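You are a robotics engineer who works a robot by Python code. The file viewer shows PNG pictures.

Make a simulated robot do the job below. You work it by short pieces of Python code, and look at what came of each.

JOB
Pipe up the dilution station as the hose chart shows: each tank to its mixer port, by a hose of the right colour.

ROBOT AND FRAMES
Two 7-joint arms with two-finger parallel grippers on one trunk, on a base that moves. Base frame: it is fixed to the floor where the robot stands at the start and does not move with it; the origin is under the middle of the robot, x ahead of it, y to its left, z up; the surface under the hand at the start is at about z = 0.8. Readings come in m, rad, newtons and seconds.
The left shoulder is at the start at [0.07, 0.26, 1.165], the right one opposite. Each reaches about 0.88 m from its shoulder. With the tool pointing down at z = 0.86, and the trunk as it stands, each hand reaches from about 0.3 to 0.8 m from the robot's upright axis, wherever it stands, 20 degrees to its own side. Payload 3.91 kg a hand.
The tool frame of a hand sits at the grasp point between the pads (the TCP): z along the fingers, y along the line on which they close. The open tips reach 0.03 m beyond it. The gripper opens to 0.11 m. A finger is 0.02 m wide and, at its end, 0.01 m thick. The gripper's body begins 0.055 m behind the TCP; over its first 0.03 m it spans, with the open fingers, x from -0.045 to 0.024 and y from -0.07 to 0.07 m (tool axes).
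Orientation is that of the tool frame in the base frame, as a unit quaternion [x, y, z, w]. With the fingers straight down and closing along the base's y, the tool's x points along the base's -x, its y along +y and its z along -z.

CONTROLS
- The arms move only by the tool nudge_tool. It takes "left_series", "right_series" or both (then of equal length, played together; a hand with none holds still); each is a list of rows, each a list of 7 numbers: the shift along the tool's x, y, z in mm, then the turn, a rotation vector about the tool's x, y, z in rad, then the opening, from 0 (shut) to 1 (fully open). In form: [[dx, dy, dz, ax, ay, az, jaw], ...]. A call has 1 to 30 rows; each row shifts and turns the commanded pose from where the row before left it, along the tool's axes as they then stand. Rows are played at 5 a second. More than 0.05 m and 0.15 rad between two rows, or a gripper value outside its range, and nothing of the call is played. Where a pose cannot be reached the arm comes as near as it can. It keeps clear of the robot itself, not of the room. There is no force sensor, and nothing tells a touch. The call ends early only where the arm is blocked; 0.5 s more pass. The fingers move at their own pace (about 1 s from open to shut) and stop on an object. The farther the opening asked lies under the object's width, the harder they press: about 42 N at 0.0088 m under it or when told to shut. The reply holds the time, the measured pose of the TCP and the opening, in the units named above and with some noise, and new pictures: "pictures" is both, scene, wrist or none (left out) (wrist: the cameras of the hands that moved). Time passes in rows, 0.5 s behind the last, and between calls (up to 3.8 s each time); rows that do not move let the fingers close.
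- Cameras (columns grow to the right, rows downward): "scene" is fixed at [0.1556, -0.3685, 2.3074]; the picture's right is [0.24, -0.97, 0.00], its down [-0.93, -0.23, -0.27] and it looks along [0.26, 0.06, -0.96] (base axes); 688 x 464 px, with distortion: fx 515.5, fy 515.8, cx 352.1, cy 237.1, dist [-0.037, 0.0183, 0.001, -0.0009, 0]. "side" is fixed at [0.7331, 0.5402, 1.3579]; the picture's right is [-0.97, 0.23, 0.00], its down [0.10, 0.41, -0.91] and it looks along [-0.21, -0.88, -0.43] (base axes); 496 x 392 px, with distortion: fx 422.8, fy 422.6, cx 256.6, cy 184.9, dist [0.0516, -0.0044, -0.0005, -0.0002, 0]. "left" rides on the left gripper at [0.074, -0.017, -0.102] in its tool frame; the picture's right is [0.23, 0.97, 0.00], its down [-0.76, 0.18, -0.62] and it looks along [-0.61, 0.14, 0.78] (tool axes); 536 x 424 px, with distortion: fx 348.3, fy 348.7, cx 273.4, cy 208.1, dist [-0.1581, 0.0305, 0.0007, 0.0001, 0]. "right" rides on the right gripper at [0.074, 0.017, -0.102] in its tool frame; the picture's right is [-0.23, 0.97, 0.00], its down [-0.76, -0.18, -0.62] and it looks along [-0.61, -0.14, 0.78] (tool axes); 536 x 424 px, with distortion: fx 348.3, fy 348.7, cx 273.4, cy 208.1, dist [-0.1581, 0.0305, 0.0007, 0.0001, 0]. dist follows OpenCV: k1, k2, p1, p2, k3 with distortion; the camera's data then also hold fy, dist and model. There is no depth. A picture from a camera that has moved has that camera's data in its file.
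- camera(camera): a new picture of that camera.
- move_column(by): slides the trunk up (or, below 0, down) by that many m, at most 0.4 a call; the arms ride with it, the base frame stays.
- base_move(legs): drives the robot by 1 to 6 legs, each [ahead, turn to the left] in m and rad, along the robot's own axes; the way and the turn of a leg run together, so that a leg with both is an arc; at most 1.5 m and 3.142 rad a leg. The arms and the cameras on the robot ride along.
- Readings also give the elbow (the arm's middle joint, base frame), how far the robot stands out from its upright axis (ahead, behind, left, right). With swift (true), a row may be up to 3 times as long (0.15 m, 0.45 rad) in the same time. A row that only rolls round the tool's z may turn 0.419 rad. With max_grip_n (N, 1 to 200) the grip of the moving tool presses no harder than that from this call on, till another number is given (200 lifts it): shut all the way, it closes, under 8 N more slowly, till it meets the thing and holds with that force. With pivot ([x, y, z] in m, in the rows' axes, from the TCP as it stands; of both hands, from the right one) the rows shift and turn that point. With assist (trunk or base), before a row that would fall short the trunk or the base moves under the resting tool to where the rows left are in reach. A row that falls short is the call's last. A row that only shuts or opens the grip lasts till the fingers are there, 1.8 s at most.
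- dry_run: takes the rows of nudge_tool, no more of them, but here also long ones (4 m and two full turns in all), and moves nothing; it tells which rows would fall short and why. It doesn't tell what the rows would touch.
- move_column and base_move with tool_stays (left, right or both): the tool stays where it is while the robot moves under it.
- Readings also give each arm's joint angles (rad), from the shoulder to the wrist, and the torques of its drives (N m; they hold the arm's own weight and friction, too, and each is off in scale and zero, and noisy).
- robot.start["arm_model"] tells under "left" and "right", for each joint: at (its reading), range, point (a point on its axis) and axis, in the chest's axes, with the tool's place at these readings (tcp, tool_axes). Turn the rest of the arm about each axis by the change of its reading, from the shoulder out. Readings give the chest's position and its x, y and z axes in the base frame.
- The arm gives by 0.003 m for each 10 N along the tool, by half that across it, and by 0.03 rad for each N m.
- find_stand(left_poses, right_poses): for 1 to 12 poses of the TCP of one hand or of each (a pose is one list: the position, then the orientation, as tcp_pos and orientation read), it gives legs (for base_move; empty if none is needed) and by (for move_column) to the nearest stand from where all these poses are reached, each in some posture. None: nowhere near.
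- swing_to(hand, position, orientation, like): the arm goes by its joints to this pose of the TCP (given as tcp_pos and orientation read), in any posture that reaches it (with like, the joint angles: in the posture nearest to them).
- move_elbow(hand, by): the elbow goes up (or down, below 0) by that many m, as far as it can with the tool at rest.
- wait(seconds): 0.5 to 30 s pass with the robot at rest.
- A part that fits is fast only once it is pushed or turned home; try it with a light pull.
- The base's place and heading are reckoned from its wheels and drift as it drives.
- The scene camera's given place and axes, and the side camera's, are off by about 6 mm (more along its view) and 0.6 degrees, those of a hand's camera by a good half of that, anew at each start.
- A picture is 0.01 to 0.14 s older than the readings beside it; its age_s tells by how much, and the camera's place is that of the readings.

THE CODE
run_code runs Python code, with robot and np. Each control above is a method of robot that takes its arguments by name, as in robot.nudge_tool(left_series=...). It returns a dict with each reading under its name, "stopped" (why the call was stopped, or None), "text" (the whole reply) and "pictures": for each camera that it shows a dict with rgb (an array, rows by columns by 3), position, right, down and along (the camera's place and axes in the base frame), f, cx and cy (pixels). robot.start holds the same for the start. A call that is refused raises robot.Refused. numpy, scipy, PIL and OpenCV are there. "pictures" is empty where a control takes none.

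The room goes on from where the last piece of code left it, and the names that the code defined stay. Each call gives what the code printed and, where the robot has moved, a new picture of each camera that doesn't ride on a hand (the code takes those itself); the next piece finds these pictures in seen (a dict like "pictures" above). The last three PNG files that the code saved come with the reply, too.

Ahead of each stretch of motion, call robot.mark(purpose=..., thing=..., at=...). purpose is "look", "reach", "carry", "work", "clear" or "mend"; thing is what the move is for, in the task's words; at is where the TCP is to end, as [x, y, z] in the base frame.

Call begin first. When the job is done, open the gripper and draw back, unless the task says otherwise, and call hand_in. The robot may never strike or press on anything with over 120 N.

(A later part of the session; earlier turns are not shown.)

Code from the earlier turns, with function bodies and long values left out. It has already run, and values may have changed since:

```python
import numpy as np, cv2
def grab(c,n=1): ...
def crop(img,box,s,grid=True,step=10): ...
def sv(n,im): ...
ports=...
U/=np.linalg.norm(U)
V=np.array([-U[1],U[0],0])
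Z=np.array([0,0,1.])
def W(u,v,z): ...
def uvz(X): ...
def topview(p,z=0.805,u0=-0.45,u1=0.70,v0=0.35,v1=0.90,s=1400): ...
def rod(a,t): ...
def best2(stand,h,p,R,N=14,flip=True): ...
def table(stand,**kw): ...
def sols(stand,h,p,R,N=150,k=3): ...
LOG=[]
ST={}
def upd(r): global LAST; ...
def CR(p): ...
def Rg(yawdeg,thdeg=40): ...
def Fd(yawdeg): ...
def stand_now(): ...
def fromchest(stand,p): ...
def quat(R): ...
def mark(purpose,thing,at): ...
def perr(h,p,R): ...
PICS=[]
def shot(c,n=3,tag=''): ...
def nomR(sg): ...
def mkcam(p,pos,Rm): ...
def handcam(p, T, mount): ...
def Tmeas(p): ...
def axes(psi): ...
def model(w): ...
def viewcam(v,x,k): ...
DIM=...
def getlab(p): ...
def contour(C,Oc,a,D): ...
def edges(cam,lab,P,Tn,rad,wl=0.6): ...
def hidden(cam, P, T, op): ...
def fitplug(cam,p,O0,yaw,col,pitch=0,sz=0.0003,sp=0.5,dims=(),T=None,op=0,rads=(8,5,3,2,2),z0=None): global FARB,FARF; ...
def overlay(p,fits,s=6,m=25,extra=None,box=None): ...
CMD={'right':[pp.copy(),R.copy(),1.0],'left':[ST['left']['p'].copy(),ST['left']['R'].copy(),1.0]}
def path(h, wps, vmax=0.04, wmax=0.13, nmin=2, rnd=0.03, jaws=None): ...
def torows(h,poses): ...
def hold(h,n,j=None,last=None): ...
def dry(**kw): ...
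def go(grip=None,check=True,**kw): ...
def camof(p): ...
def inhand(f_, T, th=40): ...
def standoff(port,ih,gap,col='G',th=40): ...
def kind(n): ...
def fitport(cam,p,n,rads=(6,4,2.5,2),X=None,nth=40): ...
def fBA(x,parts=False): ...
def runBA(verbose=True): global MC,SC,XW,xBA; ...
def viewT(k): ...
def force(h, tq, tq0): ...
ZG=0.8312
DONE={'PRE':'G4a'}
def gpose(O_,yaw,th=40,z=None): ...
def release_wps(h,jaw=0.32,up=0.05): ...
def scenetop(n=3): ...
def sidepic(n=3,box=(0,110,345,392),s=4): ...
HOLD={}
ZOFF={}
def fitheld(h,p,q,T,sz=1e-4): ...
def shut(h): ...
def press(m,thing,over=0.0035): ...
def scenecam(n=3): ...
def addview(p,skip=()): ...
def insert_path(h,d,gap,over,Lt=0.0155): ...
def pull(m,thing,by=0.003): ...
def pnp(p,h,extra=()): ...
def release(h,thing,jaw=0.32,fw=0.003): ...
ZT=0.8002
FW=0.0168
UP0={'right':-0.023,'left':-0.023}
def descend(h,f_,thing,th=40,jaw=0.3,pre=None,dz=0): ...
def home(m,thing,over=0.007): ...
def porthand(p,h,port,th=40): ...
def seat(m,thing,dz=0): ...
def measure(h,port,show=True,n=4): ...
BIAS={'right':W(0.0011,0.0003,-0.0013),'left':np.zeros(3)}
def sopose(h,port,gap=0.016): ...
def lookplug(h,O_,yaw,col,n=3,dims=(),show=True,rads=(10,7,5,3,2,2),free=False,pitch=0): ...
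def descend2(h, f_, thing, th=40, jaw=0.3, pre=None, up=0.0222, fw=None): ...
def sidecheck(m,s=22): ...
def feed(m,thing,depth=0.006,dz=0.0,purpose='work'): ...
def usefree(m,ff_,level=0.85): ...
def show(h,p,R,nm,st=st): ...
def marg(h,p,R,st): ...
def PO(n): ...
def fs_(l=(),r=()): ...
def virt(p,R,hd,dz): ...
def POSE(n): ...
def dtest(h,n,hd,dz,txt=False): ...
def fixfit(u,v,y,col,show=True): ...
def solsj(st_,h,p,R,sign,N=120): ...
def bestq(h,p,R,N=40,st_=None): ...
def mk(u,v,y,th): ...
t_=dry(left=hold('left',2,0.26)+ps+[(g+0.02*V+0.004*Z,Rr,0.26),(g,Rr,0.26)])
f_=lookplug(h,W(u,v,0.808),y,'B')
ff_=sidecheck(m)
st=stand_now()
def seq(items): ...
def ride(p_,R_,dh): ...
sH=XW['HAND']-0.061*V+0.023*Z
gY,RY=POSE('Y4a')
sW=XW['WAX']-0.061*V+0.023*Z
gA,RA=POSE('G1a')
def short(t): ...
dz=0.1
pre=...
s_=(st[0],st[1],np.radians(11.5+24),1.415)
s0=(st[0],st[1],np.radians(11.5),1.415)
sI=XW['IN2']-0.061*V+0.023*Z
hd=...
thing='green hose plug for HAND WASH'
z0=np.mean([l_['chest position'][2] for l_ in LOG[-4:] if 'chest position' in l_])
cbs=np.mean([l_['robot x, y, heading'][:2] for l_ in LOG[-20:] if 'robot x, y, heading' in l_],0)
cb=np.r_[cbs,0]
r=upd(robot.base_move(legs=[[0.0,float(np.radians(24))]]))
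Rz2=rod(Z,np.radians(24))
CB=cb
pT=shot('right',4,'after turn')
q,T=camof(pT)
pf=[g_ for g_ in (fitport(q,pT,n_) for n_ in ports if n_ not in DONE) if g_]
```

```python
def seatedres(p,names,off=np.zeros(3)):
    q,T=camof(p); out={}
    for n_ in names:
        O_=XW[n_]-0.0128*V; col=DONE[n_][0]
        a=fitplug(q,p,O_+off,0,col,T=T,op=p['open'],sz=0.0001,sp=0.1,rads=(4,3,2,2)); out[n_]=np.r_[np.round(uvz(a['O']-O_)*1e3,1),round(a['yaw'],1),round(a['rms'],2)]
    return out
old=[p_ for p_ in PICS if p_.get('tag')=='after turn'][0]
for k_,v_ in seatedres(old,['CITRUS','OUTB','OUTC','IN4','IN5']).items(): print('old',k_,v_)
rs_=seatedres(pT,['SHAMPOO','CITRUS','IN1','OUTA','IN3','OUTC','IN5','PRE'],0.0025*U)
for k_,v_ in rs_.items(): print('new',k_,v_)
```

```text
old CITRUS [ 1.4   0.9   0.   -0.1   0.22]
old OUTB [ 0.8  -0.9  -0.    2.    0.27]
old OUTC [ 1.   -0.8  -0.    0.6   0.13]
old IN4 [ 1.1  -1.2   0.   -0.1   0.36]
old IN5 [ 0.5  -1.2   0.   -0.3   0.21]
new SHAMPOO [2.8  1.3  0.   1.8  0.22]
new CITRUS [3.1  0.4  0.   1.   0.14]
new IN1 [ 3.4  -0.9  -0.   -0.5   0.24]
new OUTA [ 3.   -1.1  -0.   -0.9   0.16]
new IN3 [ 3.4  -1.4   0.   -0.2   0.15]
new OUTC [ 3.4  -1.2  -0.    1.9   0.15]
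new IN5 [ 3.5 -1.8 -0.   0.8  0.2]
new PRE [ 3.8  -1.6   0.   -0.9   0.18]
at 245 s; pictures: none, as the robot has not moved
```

```python
FIXR=rod(Z,0.005)
def fixp(p_): return CB+FIXR@(np.array(p_)-CB)
if '_upd0' not in globals(): _upd0=upd; _grab0=grab
def upd(r):
    _upd0(r)
    for k in ('left','right'):
        if k+'_tcp_pos' in r: ST[k]['p']=fixp(ST[k]['p']); ST[k]['R']=FIXR@ST[k]['R']
    return r
def grab(c,n=1):
    q=_grab0(c,n)
    if c in ('left','right'):
        q['position']=fixp(q['position'])
        for k in ('right','down','along'): q[k]=FIXR@q[k]
    return q
for k in ST: ST[k]['p']=fixp(ST[k]['p']); ST[k]['R']=FIXR@ST[k]['R']
Rz2=rod(Z,-0.003)
for k in CMD: CMD[k]=[CB+Rz2@(CMD[k][0]-CB),Rz2@CMD[k][1],CMD[k][2]]; print(k,perr(k,*CMD[k][:2]))
h='right'; pre=gA-0.018*Fd(-16)+0.06*Z
ps=path(h,[(W(0.05,0.76,1.0),Rg(15),0.3),(W(-0.15,0.70,0.94),Rg(0),0.3),(pre,RA,0.27)],vmax=0.04,wmax=0.13,rnd=0.05)
t_=dry(right=ps+[(gA-0.018*Fd(-16),RA,0.27),(gA,RA,0.27)]); print(len(ps),t_); assert 'every row' in t_
mark('reach',thing,gA); go(right=ps)
f_=lookplug(h,W(-0.2716,0.689,0.808),-16,'G',rads=(6,4,3,2,2))
ff_=fitplug(camof(f_['p'])[0],f_['p'],f_['O'],f_['yaw'],'G',T=f_['T'],op=f_['p']['open'],sz=0.01,sp=10,rads=(3,2,2)); print('size-based',uvz(ff_['O']),ff_['pitch'])
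```

```text
right dp(uvz mm) [ 0.8 -1.   0.2] drot(tool) [ 0.0044  0.0061 -0.0006]
left dp(uvz mm) [ 1.4 -2.4  2.3] drot(tool) [ 0.0047 -0.0023 -0.0051]
15 right hand would fall short: row 14 (row 14: the arm would meet the robot's body; short by 0.005 m and 0.017 rad; another posture of the arm reaches the last pose; with assist the robot looks for a place from which the rows are in reach)
Traceback (most recent call last):
  File "code132", line 20, in <module>
    t_=dry(right=ps+[(gA-0.018*Fd(-16),RA,0.27),(gA,RA,0.27)]); print(len(ps),t_); assert 'every row' in t_
                                                                                          ^^^^^^^^^^^^^^^^^
AssertionError
at 245 s; pictures: scene, side
```

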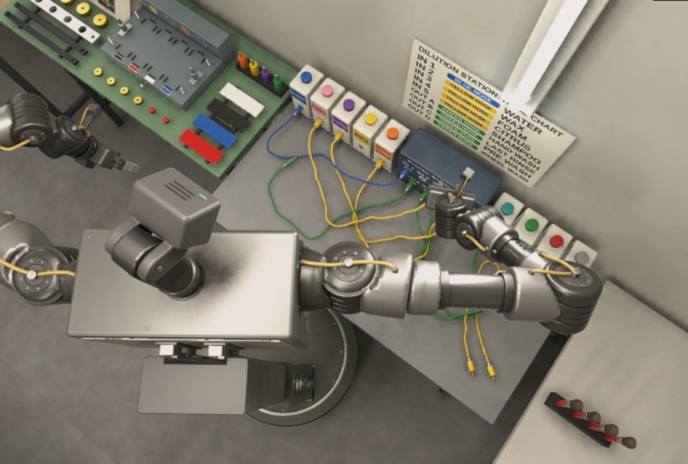

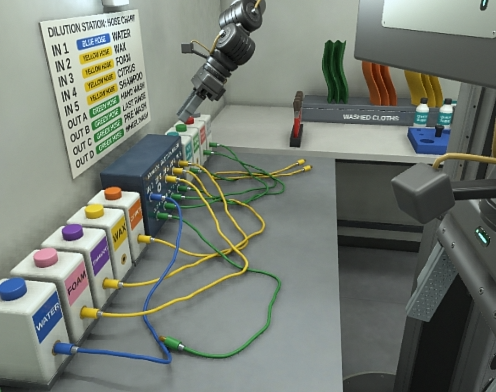

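```python
for y_ in (-16,-10,-6):
  for bk,up in ((0.018,0.06),(0.012,0.045)):
    g,Rr=gpose(W(-0.2716,0.689,0.808),y_); pre=g-bk*Fd(-16)+up*Z
    ps=path(h,[(W(0.05,0.76,1.0),Rg(15),0.3),(W(-0.15,0.71,0.935),Rg(3),0.3),(pre,Rr,0.27)],vmax=0.04,wmax=0.13,rnd=0.05)
    rest=[(pre+(g-bk*Fd(-16)-pre)*k_/3,Rr,0.27) for k_ in (1,2,3)]+[(g,Rr,0.27),(g+0.03*Z,Rr,0)]
    print(y_,bk,up,len(ps),short(dry(right=ps+rest)))
```

```text
-16 0.018 0.06 15 ok
-16 0.012 0.045 16 row 15 (row 15: the arm would meet the robot's body; short by 0.005 m and 0.017 rad
-10 0.018 0.06 15 row 16 (row 16: the arm would meet the robot's body; short by 0.019 m and 0.0 rad
-10 0.012 0.045 16 row 16 (row 16: the arm would meet the robot's body; short by 0.004 m and 0.0 rad
-6 0.018 0.06 15 row 17 (row 17: the arm would meet the robot's body; short by 0.005 m and 0.0 rad
-6 0.012 0.045 15 row 18 (row 18: the arm would meet the robot's body; short by 0.008 m and 0.0 rad
at 245 s; pictures: scene, side
```

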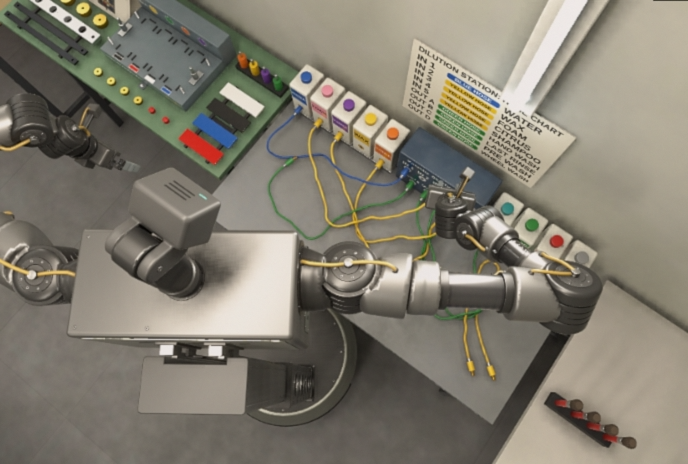

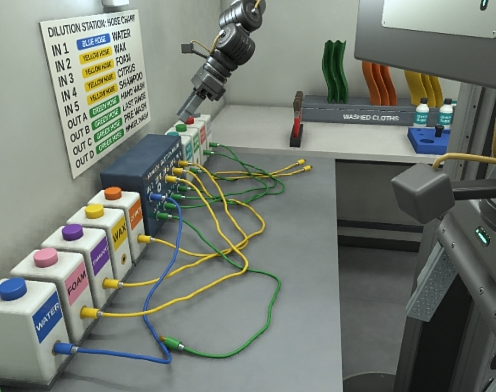

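```python
st=stand_now(); print(st)
for th_ in (40,36,32,28):
    g,Rr=gpose(W(-0.2716,0.689,0.808),-16,th_); pre=g-0.015*Fd(-16)+0.06*Z
    ps=path(h,[(W(0.05,0.76,1.0),Rg(15),0.3),(W(-0.15,0.71,0.935),Rg(3,th_),0.3),(pre,Rr,0.27)],vmax=0.04,wmax=0.13,rnd=0.05)
    res=[]
    for du,dv in ((0,0),(-0.006,0),(0,-0.006),(-0.006,-0.006)):
        o=du*U+dv*V; rest=[(pre+o+(g-0.015*Fd(-16)-pre)*k_/3,Rr,0.27) for k_ in (1,2,3)]+[(g+o,Rr,0.27),(g+o+0.03*Z,Rr,0)]
        res.append(short(dry(right=ps+rest))[:60])
    q_,m_=bestq('right',g,Rr,N=80); print(th_,res,np.round(q_,2),round(m_,2))
```

```text
(np.float64(0.0012443602584061152), np.float64(0.20680411400053747), np.float64(0.6165044174852463), np.float64(1.4142))
40 ['ok', 'ok', 'ok', 'ok'] [ 0.66 -0.17 -1.35  0.72 -0.02 -1.44 -1.05] 0.23
36 ['ok', 'ok', 'ok', 'ok'] [ 0.66 -0.15 -1.27  0.76 -0.18 -1.42 -0.95] 0.26
32 ["row 17 (row 17: the arm would meet the robot's body; short b", "row 16 (row 16: the arm would meet the robot's body; short b", "row 17 (row 17: the arm would meet the robot's body; short b", "row 16 (row 16: the arm would meet the robot's body; short b"] [ 0.66 -0.13 -1.19  0.79 -0.29 -1.4  -0.91] 0.27
28 ["row 18 (row 18: the arm would meet the robot's body; short b", "row 17 (row 17: the arm would meet the robot's body; short b", "row 18 (row 18: the arm would meet the robot's body; short b", "row 17 (row 17: the arm would meet the robot's body; short b"] [ 0.63 -0.11 -1.1   0.83 -0.24 -1.4  -1.03] 0.29
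at 245 s; pictures: scene, side
```

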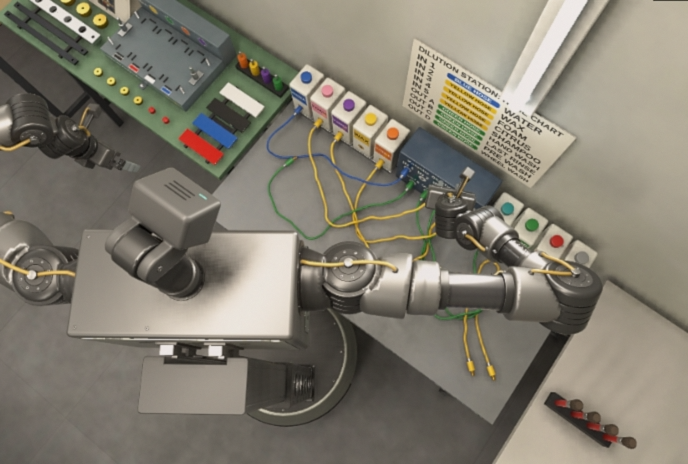

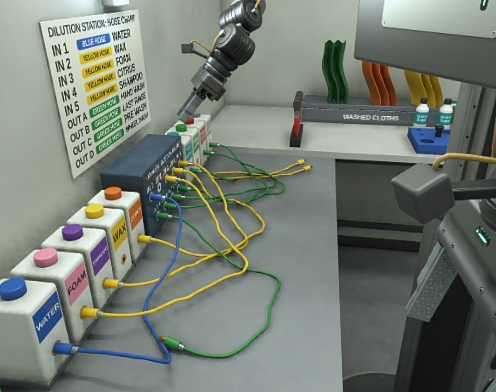

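```python
g,Rr=gpose(W(-0.2716,0.689,0.808),-16,40); pre=g-0.015*Fd(-16)+0.06*Z
ps=path(h,[(W(0.05,0.76,1.0),Rg(15),0.3),(W(-0.15,0.71,0.935),Rg(3),0.3),(pre,Rr,0.27)],vmax=0.04,wmax=0.13,rnd=0.05)
mark('reach',thing,g); go(right=ps)
f_=lookplug(h,W(-0.2716,0.689,0.808),-16,'G',rads=(6,4,3,2,2))
ff_=fitplug(camof(f_['p'])[0],f_['p'],f_['O'],f_['yaw'],'G',T=f_['T'],op=f_['p']['open'],sz=0.01,sp=10,rads=(3,2,2)); print('size-based',uvz(ff_['O']),ff_['pitch'])
```

```text
right n=15 t=250.8 at [-0.2781  0.6573  0.893 ] dp(uvz mm) [ 2.2 -1.1  1.8] drot(tool) [ 0.0052  0.0036 -0.0062] open 0.0301 q [ 0.76 -0.17 -1.18  0.85 -1.02 -1.61 -0.22] chest z 1.4131
plug [-0.2711  0.6883  0.808 ] yaw -15.0 pitch 2.6 rms 0.12 used 61 T-cmd [ 2.4 -0.4  1.2]
size-based [-0.2711  0.6883  0.8079] 2.75190919194336
at 251 s; pictures: scene, side, a.png
```

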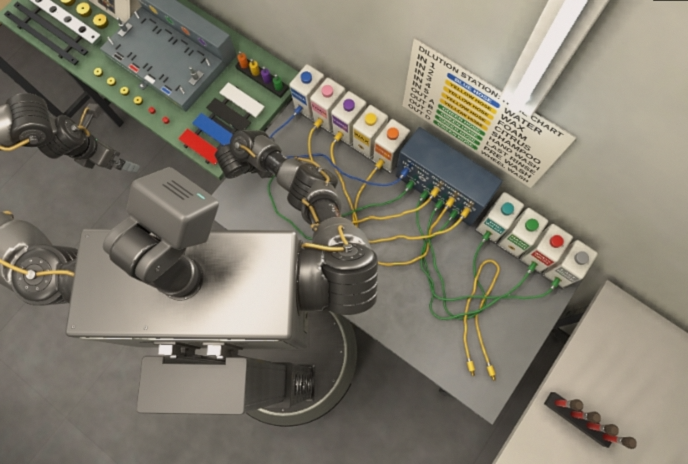

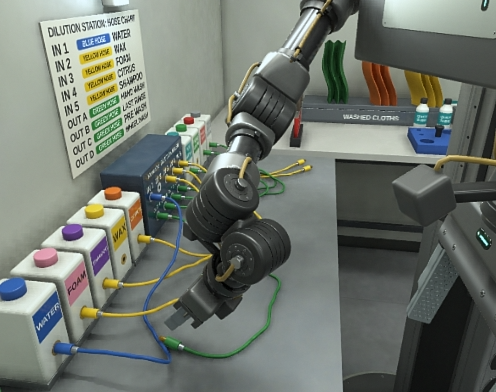

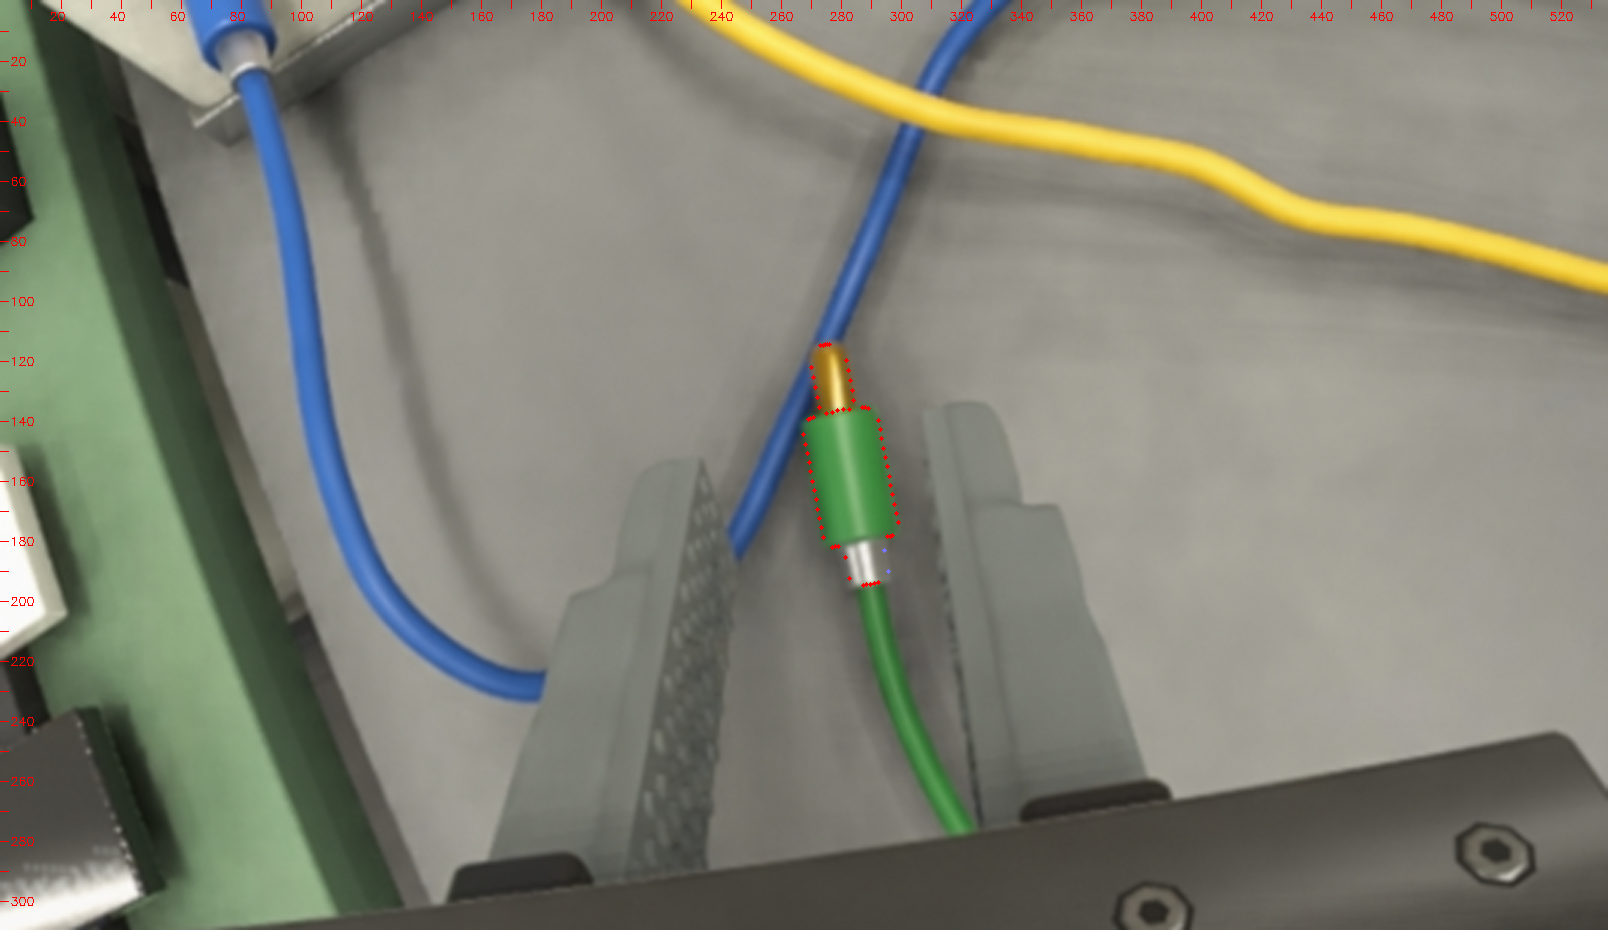

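```python
import inspect
f_=lookplug(h,f_['O'],f_['yaw'],'green' if 'green' in DIM else f_['col'])
qs=scenecam(); sv('b.png',topview(qs,z=0.806))
print(ff_['pitch'],uvz(ff_['O']),ff_['yaw'],FW,ZG,ZOFF,UP0,BIAS)
```

```text
plug [-0.2711  0.6883  0.808 ] yaw -15.0 pitch 2.6 rms 0.11 used 61 T-cmd [ 2.4 -0.4  1.2]
2.75190919194336 [-0.2711  0.6883  0.8079] -14.964711414732044 0.0168 0.8312 {'left': 0.0} {'right': -0.023, 'left': -0.023} {'right': array([ 0.0003, -0.0001,  0.0005]), 'left': array([ 0.0002,  0.0019, -0.001 ])}
at 251 s; pictures: a.png, b.png
```

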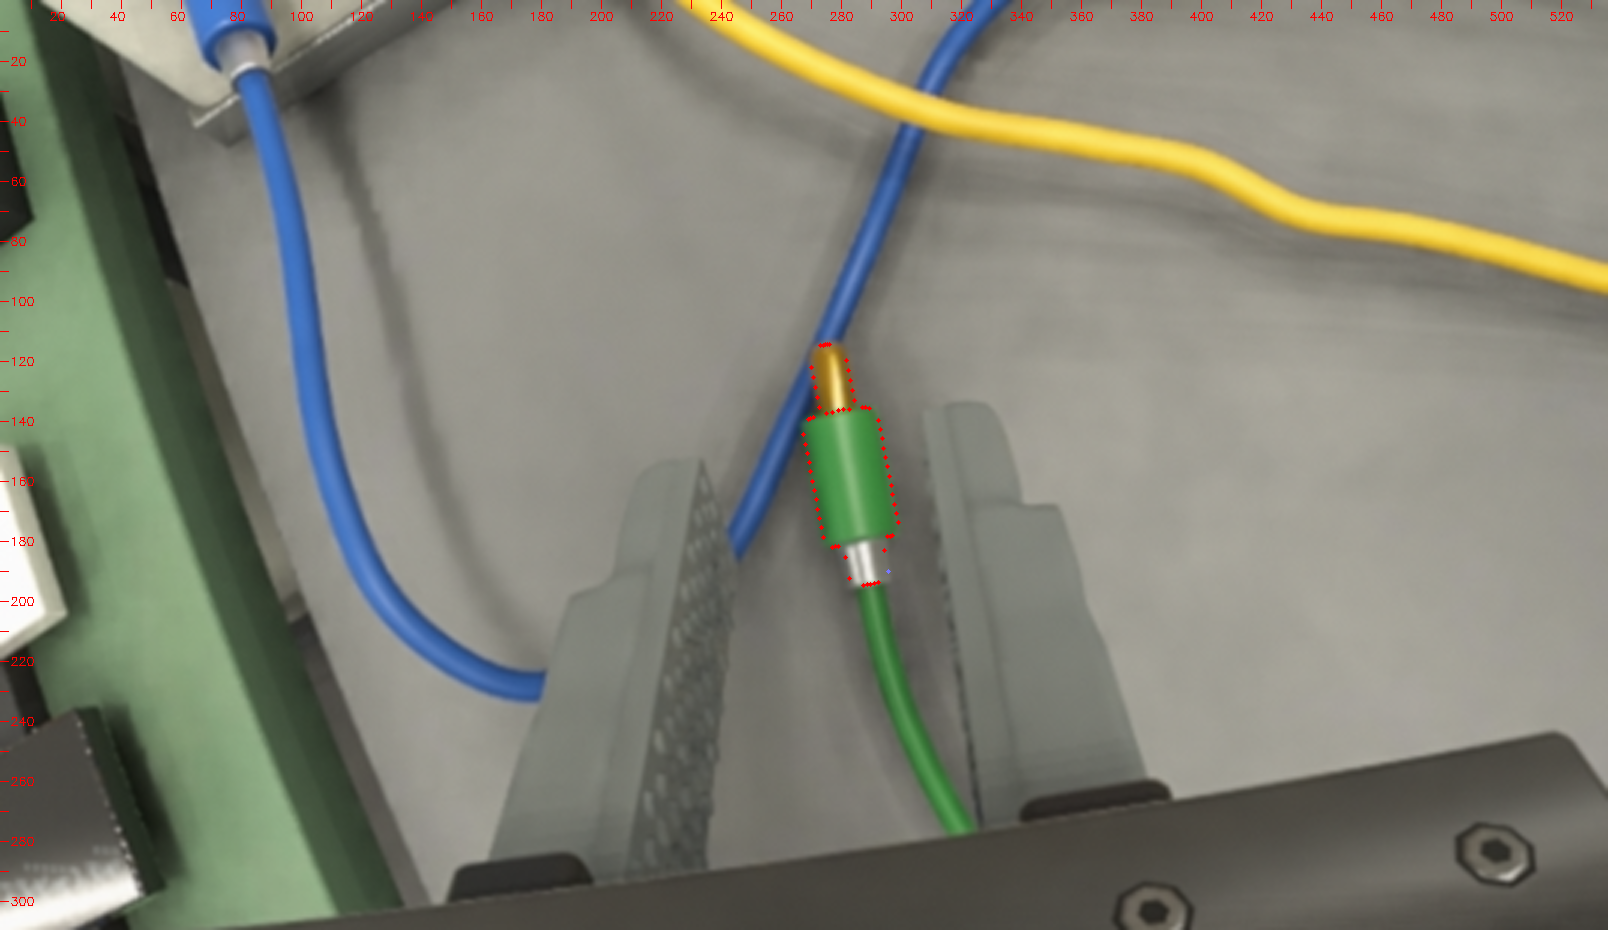

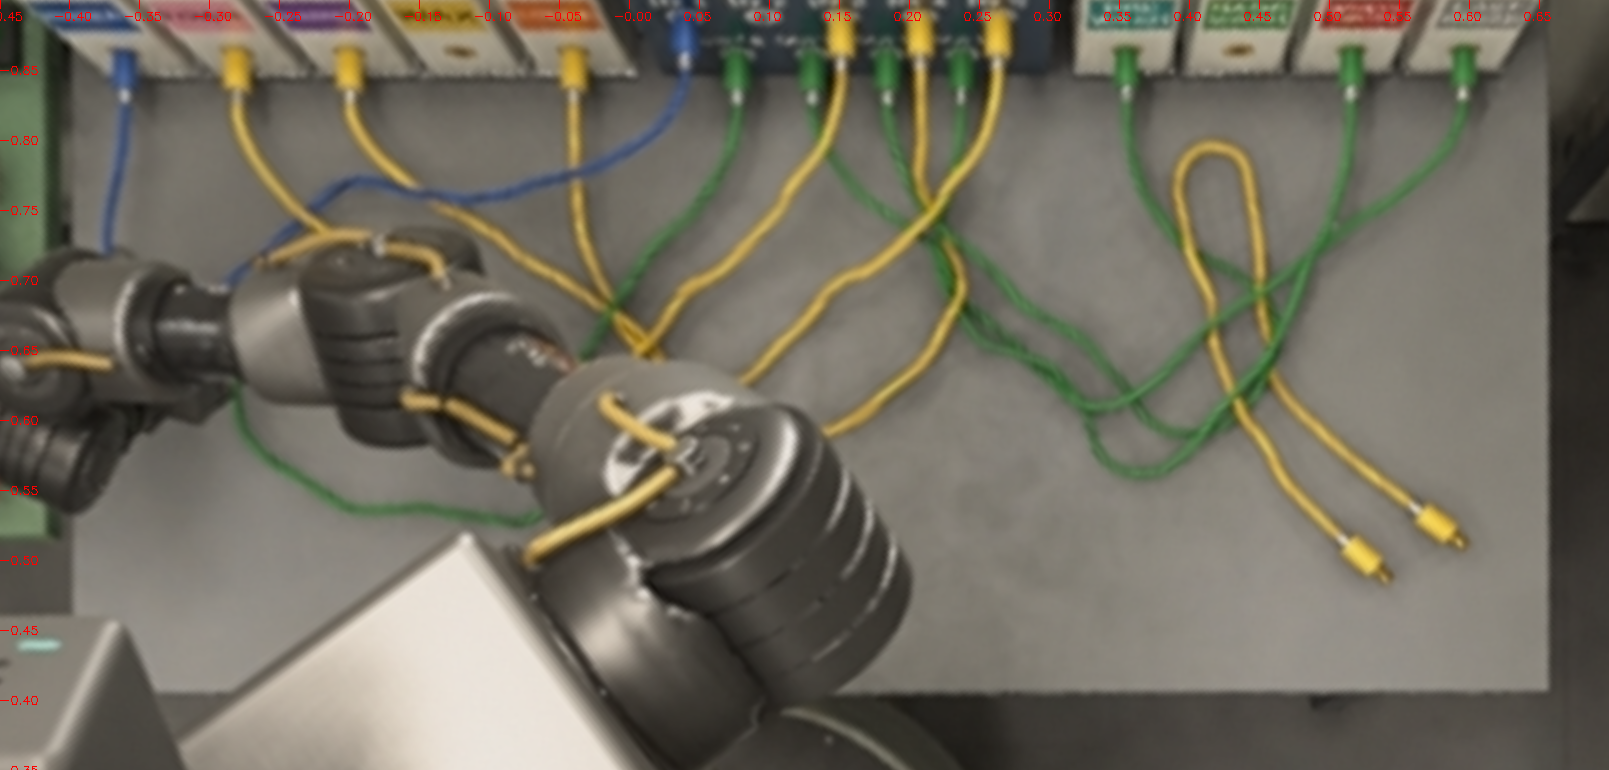

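```python
g,Rr=gpose(f_['O'],f_['yaw'],40); d=f_['T'][0]-CMD[h][0]; g[:2]-=d[:2]
try:
    f2=descend(h,f_,thing,jaw=0.25,pre=[(g-0.016*Fd(f_['yaw'])+0.025*Z,Rr,0.25),(g-0.016*Fd(f_['yaw']),Rr,0.25)])
except AssertionError as e:
    print('ASSERT',e)
p=shot(h,2,'x'); sv('a.png',crop(p['rgb'],(100,20,450,310),4))
```

```text
right n=6 t=252.4 at [-0.277   0.6734  0.8335] dp(uvz mm) [0.9 0.9 2.3] drot(tool) [ 0.0073 -0.0001 -0.0019] open 0.0267 q [ 0.79 -0.22 -1.46  0.59 -0.72 -1.29 -0.35] chest z 1.4131
straddle: size-based [ 20.7  -0.9 -23.1] [0.9 2.8] rms 0.14 | table-based up -24.4
ASSERT plug not where it should be
at 252 s; pictures: scene, side, a.png
```

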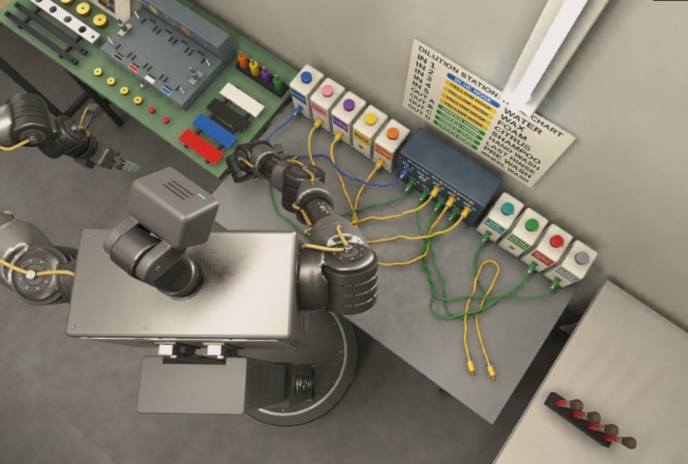

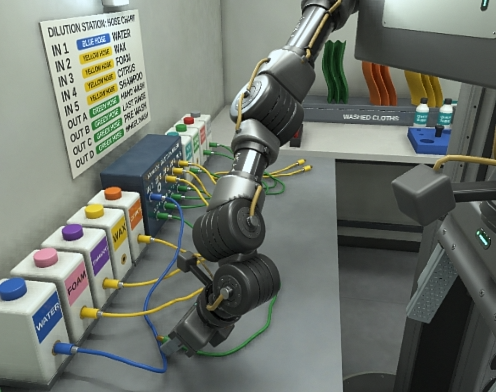

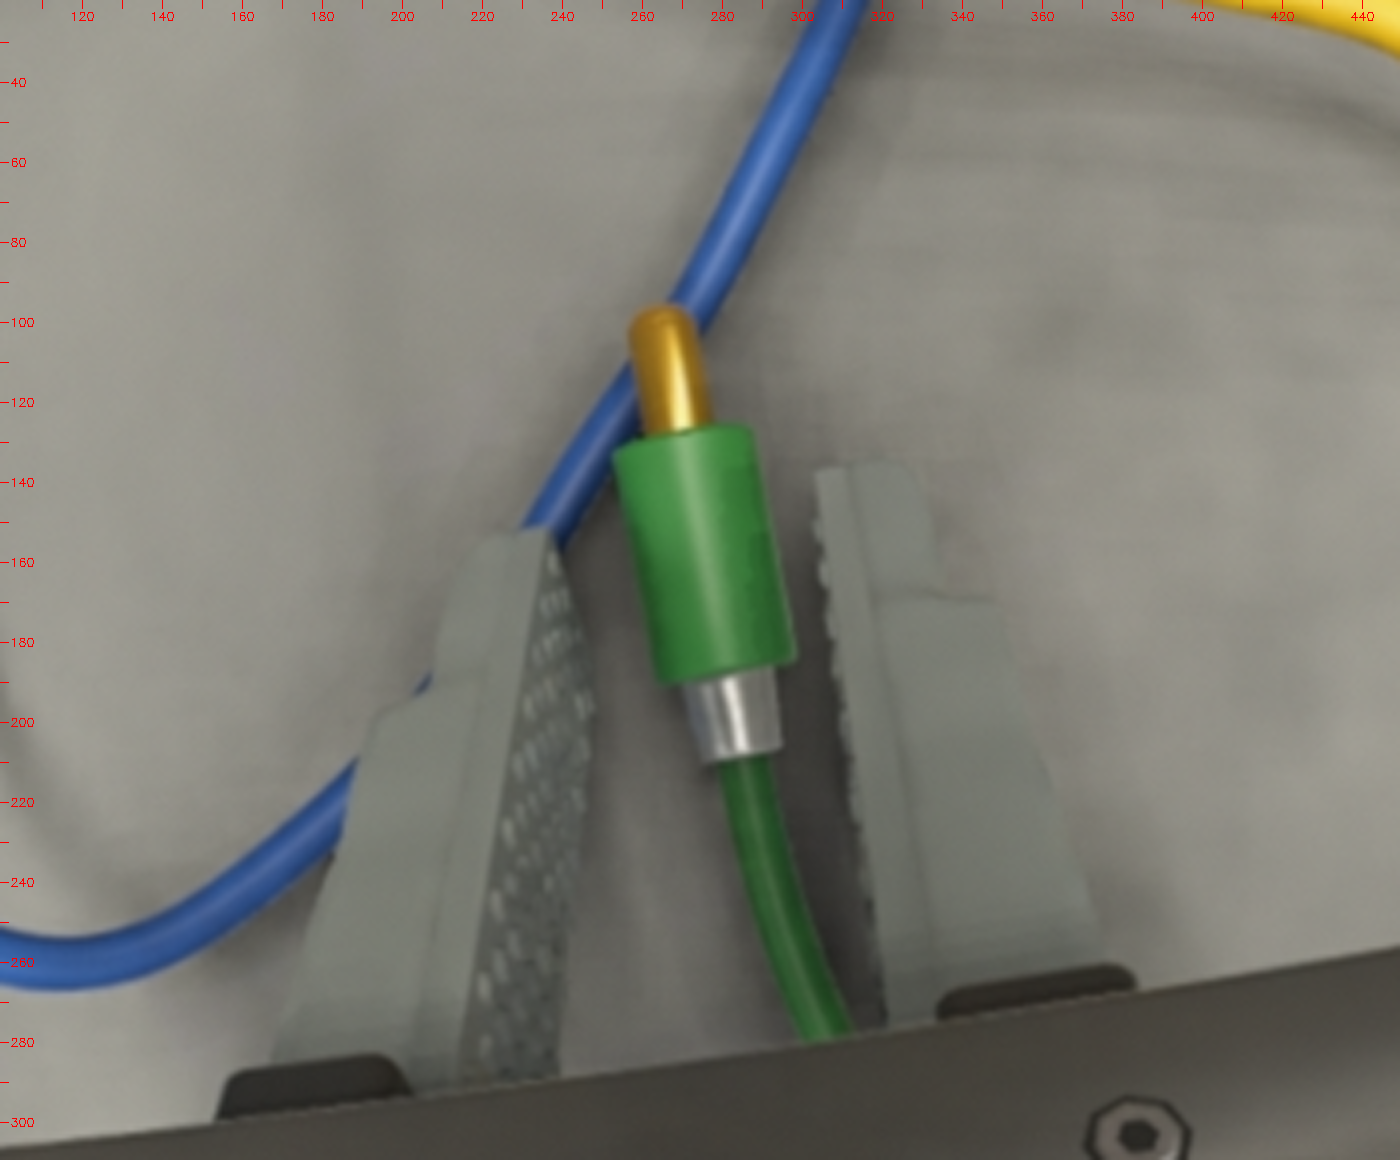

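```python
c=CMD[h]; F=Fd(-15); Lf=np.cross(Z,F)
mark('reach',thing,c[0]+0.003*F)
go(right=[(c[0]+0.001*F,c[1],0.18),(c[0]+0.003*F-0.0004*Z,c[1],0.18)])
p=shot(h,4,'straddle'); q,T=camof(p); col=f_['col']
f2=fitplug(q,p,T[0]+0.018*F-0.023*Z,-15,col,T=T,op=p['open'],sz=0.01); f2['p']=p; f2['T']=T
ih=inhand(f2,T,40); print(np.round(ih[0],1),np.round(ih[1:],1),f2['rms'],(ZT+DIM[col]['rs']-T[0][2])*1e3)
sv('a.png',overlay(p,[f2],4,box=(100,20,450,310)))
```

```text
right n=2 t=253.5 at [-0.2756  0.6754  0.8322] dp(uvz mm) [ 1.6 -0.   1.4] drot(tool) [ 0.0073 -0.0016 -0.0039] open 0.0200 q [ 0.79 -0.22 -1.46  0.58 -0.72 -1.29 -0.36] chest z 1.4131
[ 19.2  -1.4 -22.6] [1.4 2.7] 0.16527760310908038 -23.526587568372893
at 254 s; pictures: scene, side, a.png
```

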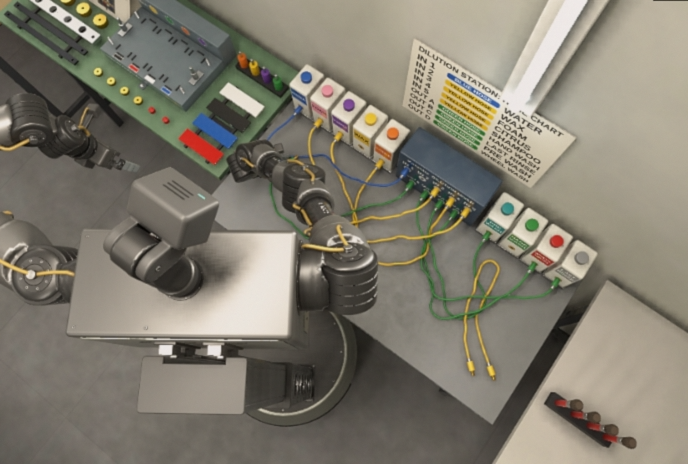

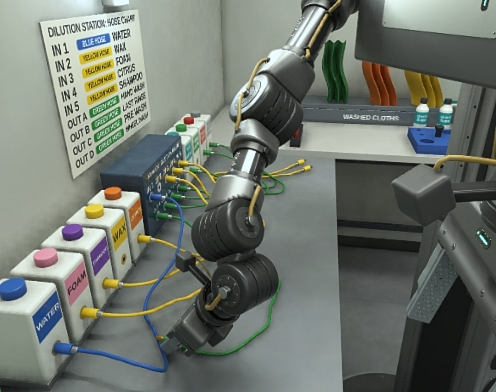

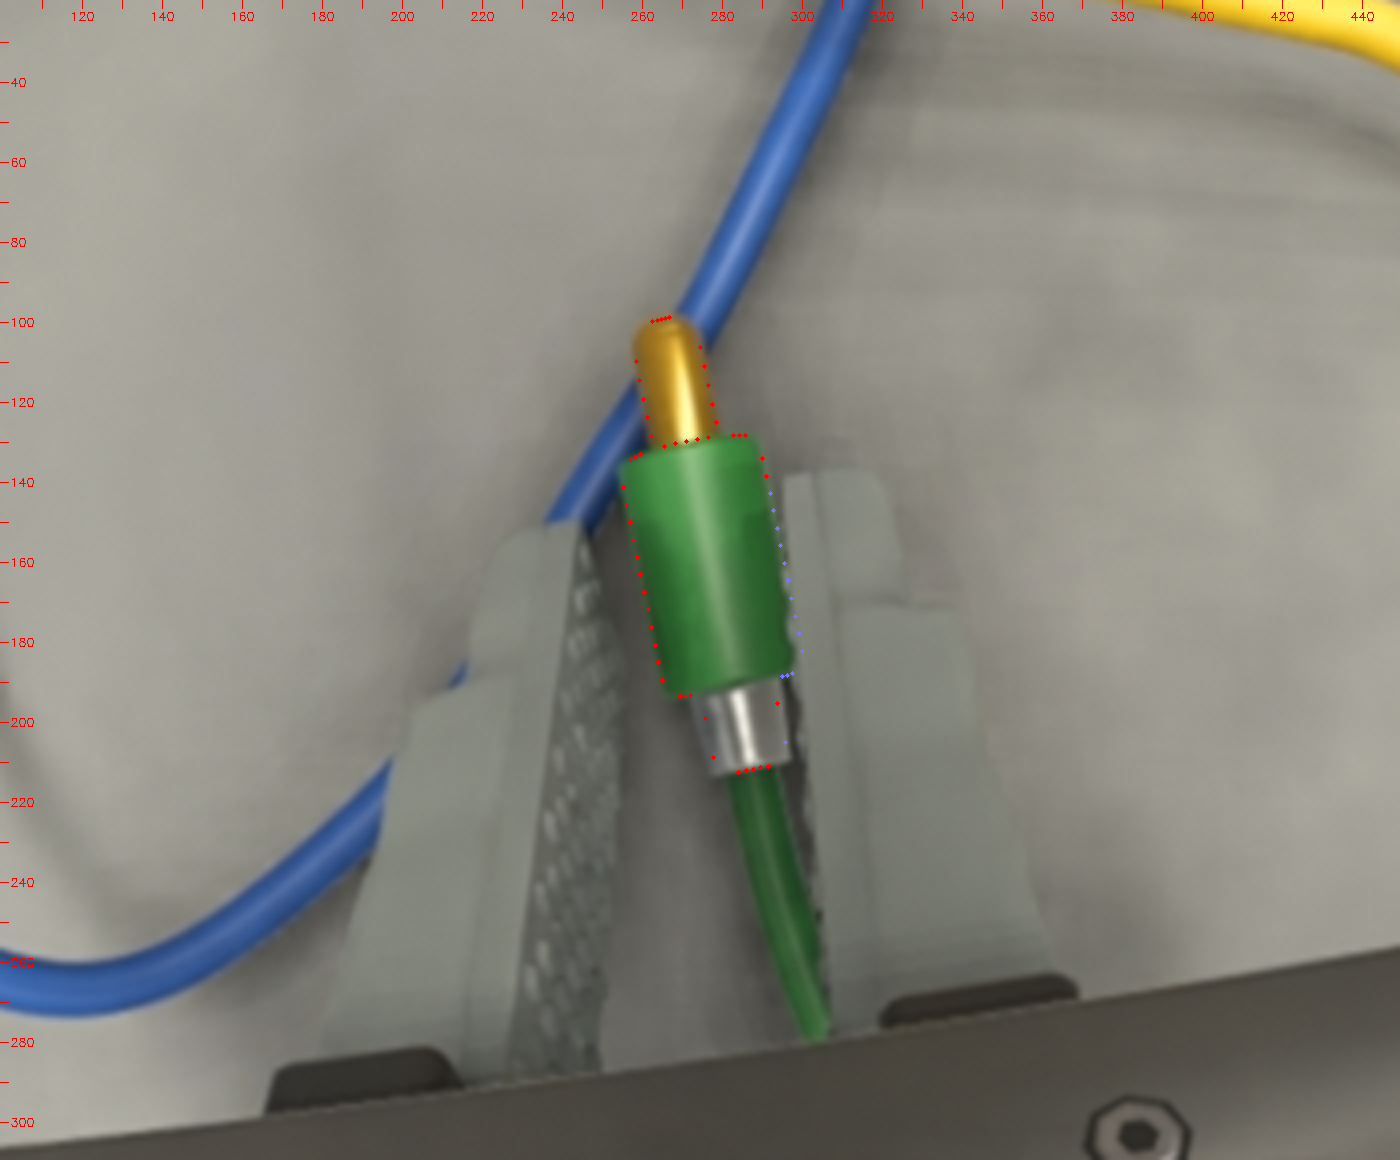

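```python
ih=inhand(f2,T,38); print(ih)
HOLD[h]=dict(col=col,th=38,up=ih[0][2]/1e3-0.0004,ih=ih[0]/1e3)
mark('reach',thing,CMD[h][0])
f3=shut(h)
sv('a.png',overlay(f3['p'],[f3],4,box=(100,20,450,310)))
print(HOLD[h]['ih'],HOLD[h]['th'])
```

```text
(array([ 18.3622,  -1.4397, -23.2665]), np.float64(1.4102551306960245), np.float64(0.7234905691660369))
right n=1 t=254.2 at [-0.2757  0.6755  0.8321] dp(uvz mm) [1.4 0.1 1.3] drot(tool) [ 0.0067 -0.0019 -0.0021] open 0.0146 q [ 0.79 -0.22 -1.47  0.58 -0.72 -1.28 -0.36] chest z 1.4131
held [ 18.6   0.2 -23.6] [-1.2  0.5] rms 0.18
[ 0.0186  0.     -0.0237] 38
at 254 s; pictures: scene, side, a.png
```

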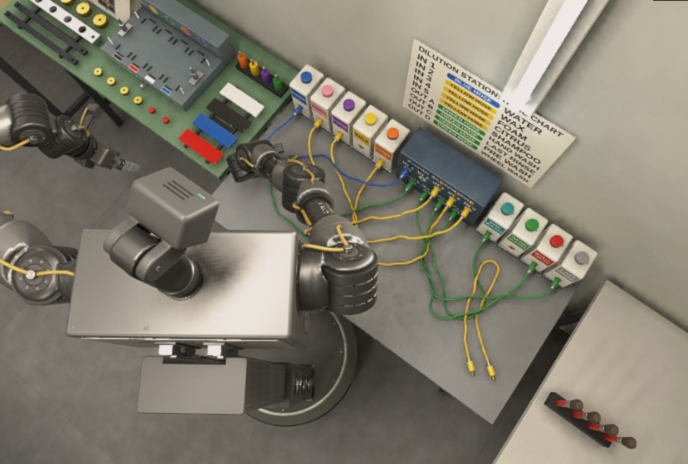

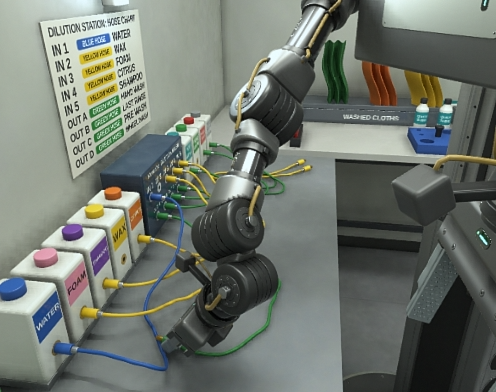

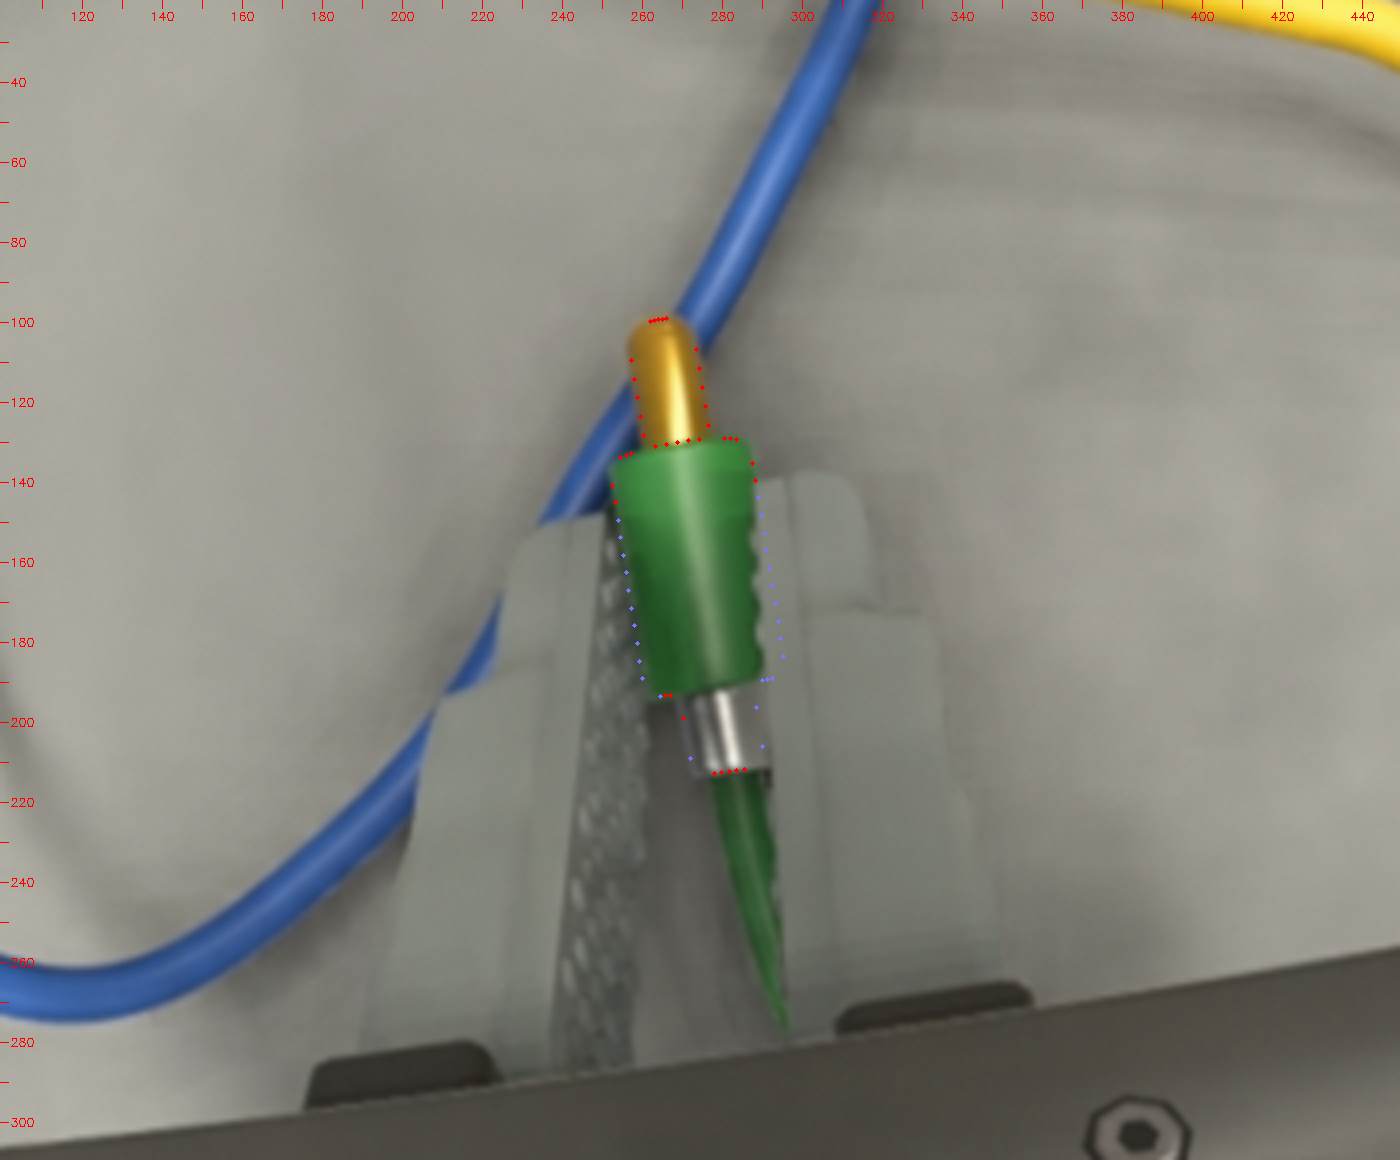

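```python
tg,Rr=sopose(h,'HAND'); c=CMD[h]
print(uvz(tg))
wp1=[(c[0]+0.035*Z-0.012*Fd(-15),Rg(-12,40),0),(W(-0.24,0.62,0.90),Rg(10),0),(W(-0.05,0.59,0.93),Rg(60,30),0),(W(0.15,0.60,0.93),Rg(60,30),0),(W(0.25,0.63,0.93),Rg(45,32),0)]
wp2=[(W(0.33,0.66,0.93),Rg(30,35),0),(W(0.42,0.73,0.895),Rg(0,38),0),(tg,Rr,0)]
ps=path(h,wp1+wp2,vmax=0.04); print(len(ps)); 
print(dry(right=ps[:30]))
ps=path(h,wp1,vmax=0.04); print(len(ps)); print(dry(right=ps))
```

```text
[0.4294 0.7838 0.8733]
28
every row is in reach
20
every row is in reach
at 254 s; pictures: scene, side
```

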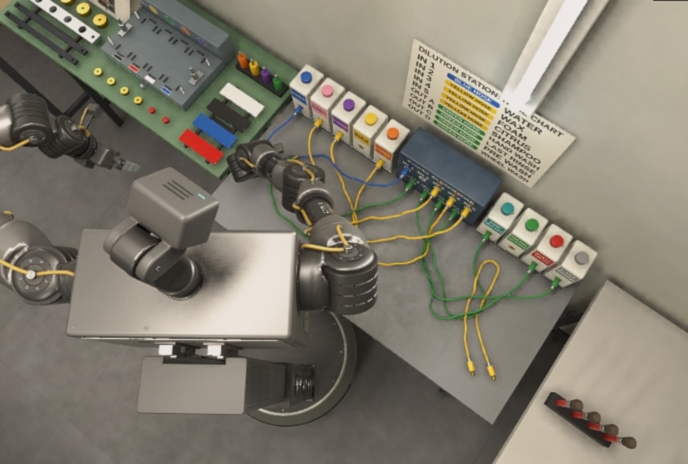

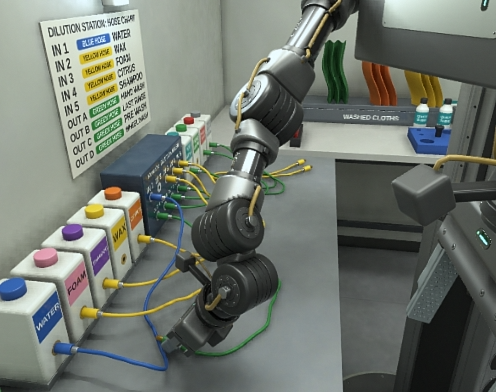

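```python
mark('carry',thing,tg)
go(right=ps)
qs=scenecam(); sv('b.png',topview(qs,z=0.81)); sv('c.png',sidepic(4,(100,110,400,340),4))
p=shot(h,2,'x'); sv('a.png',crop(p['rgb'],(0,0,536,310),2))
```

```text
right n=20 t=259.1 at [0.2521 0.635  0.929 ] dp(uvz mm) [ 2.1  5.  -1. ] drot(tool) [ 0.004   0.0077 -0.0105] open 0.0146 q [ 0.47  1.44 -2.17  2.13  0.78 -0.47 -2.12] chest z 1.4122
at 259 s; pictures: scene, side, b.png, c.png, a.png
```

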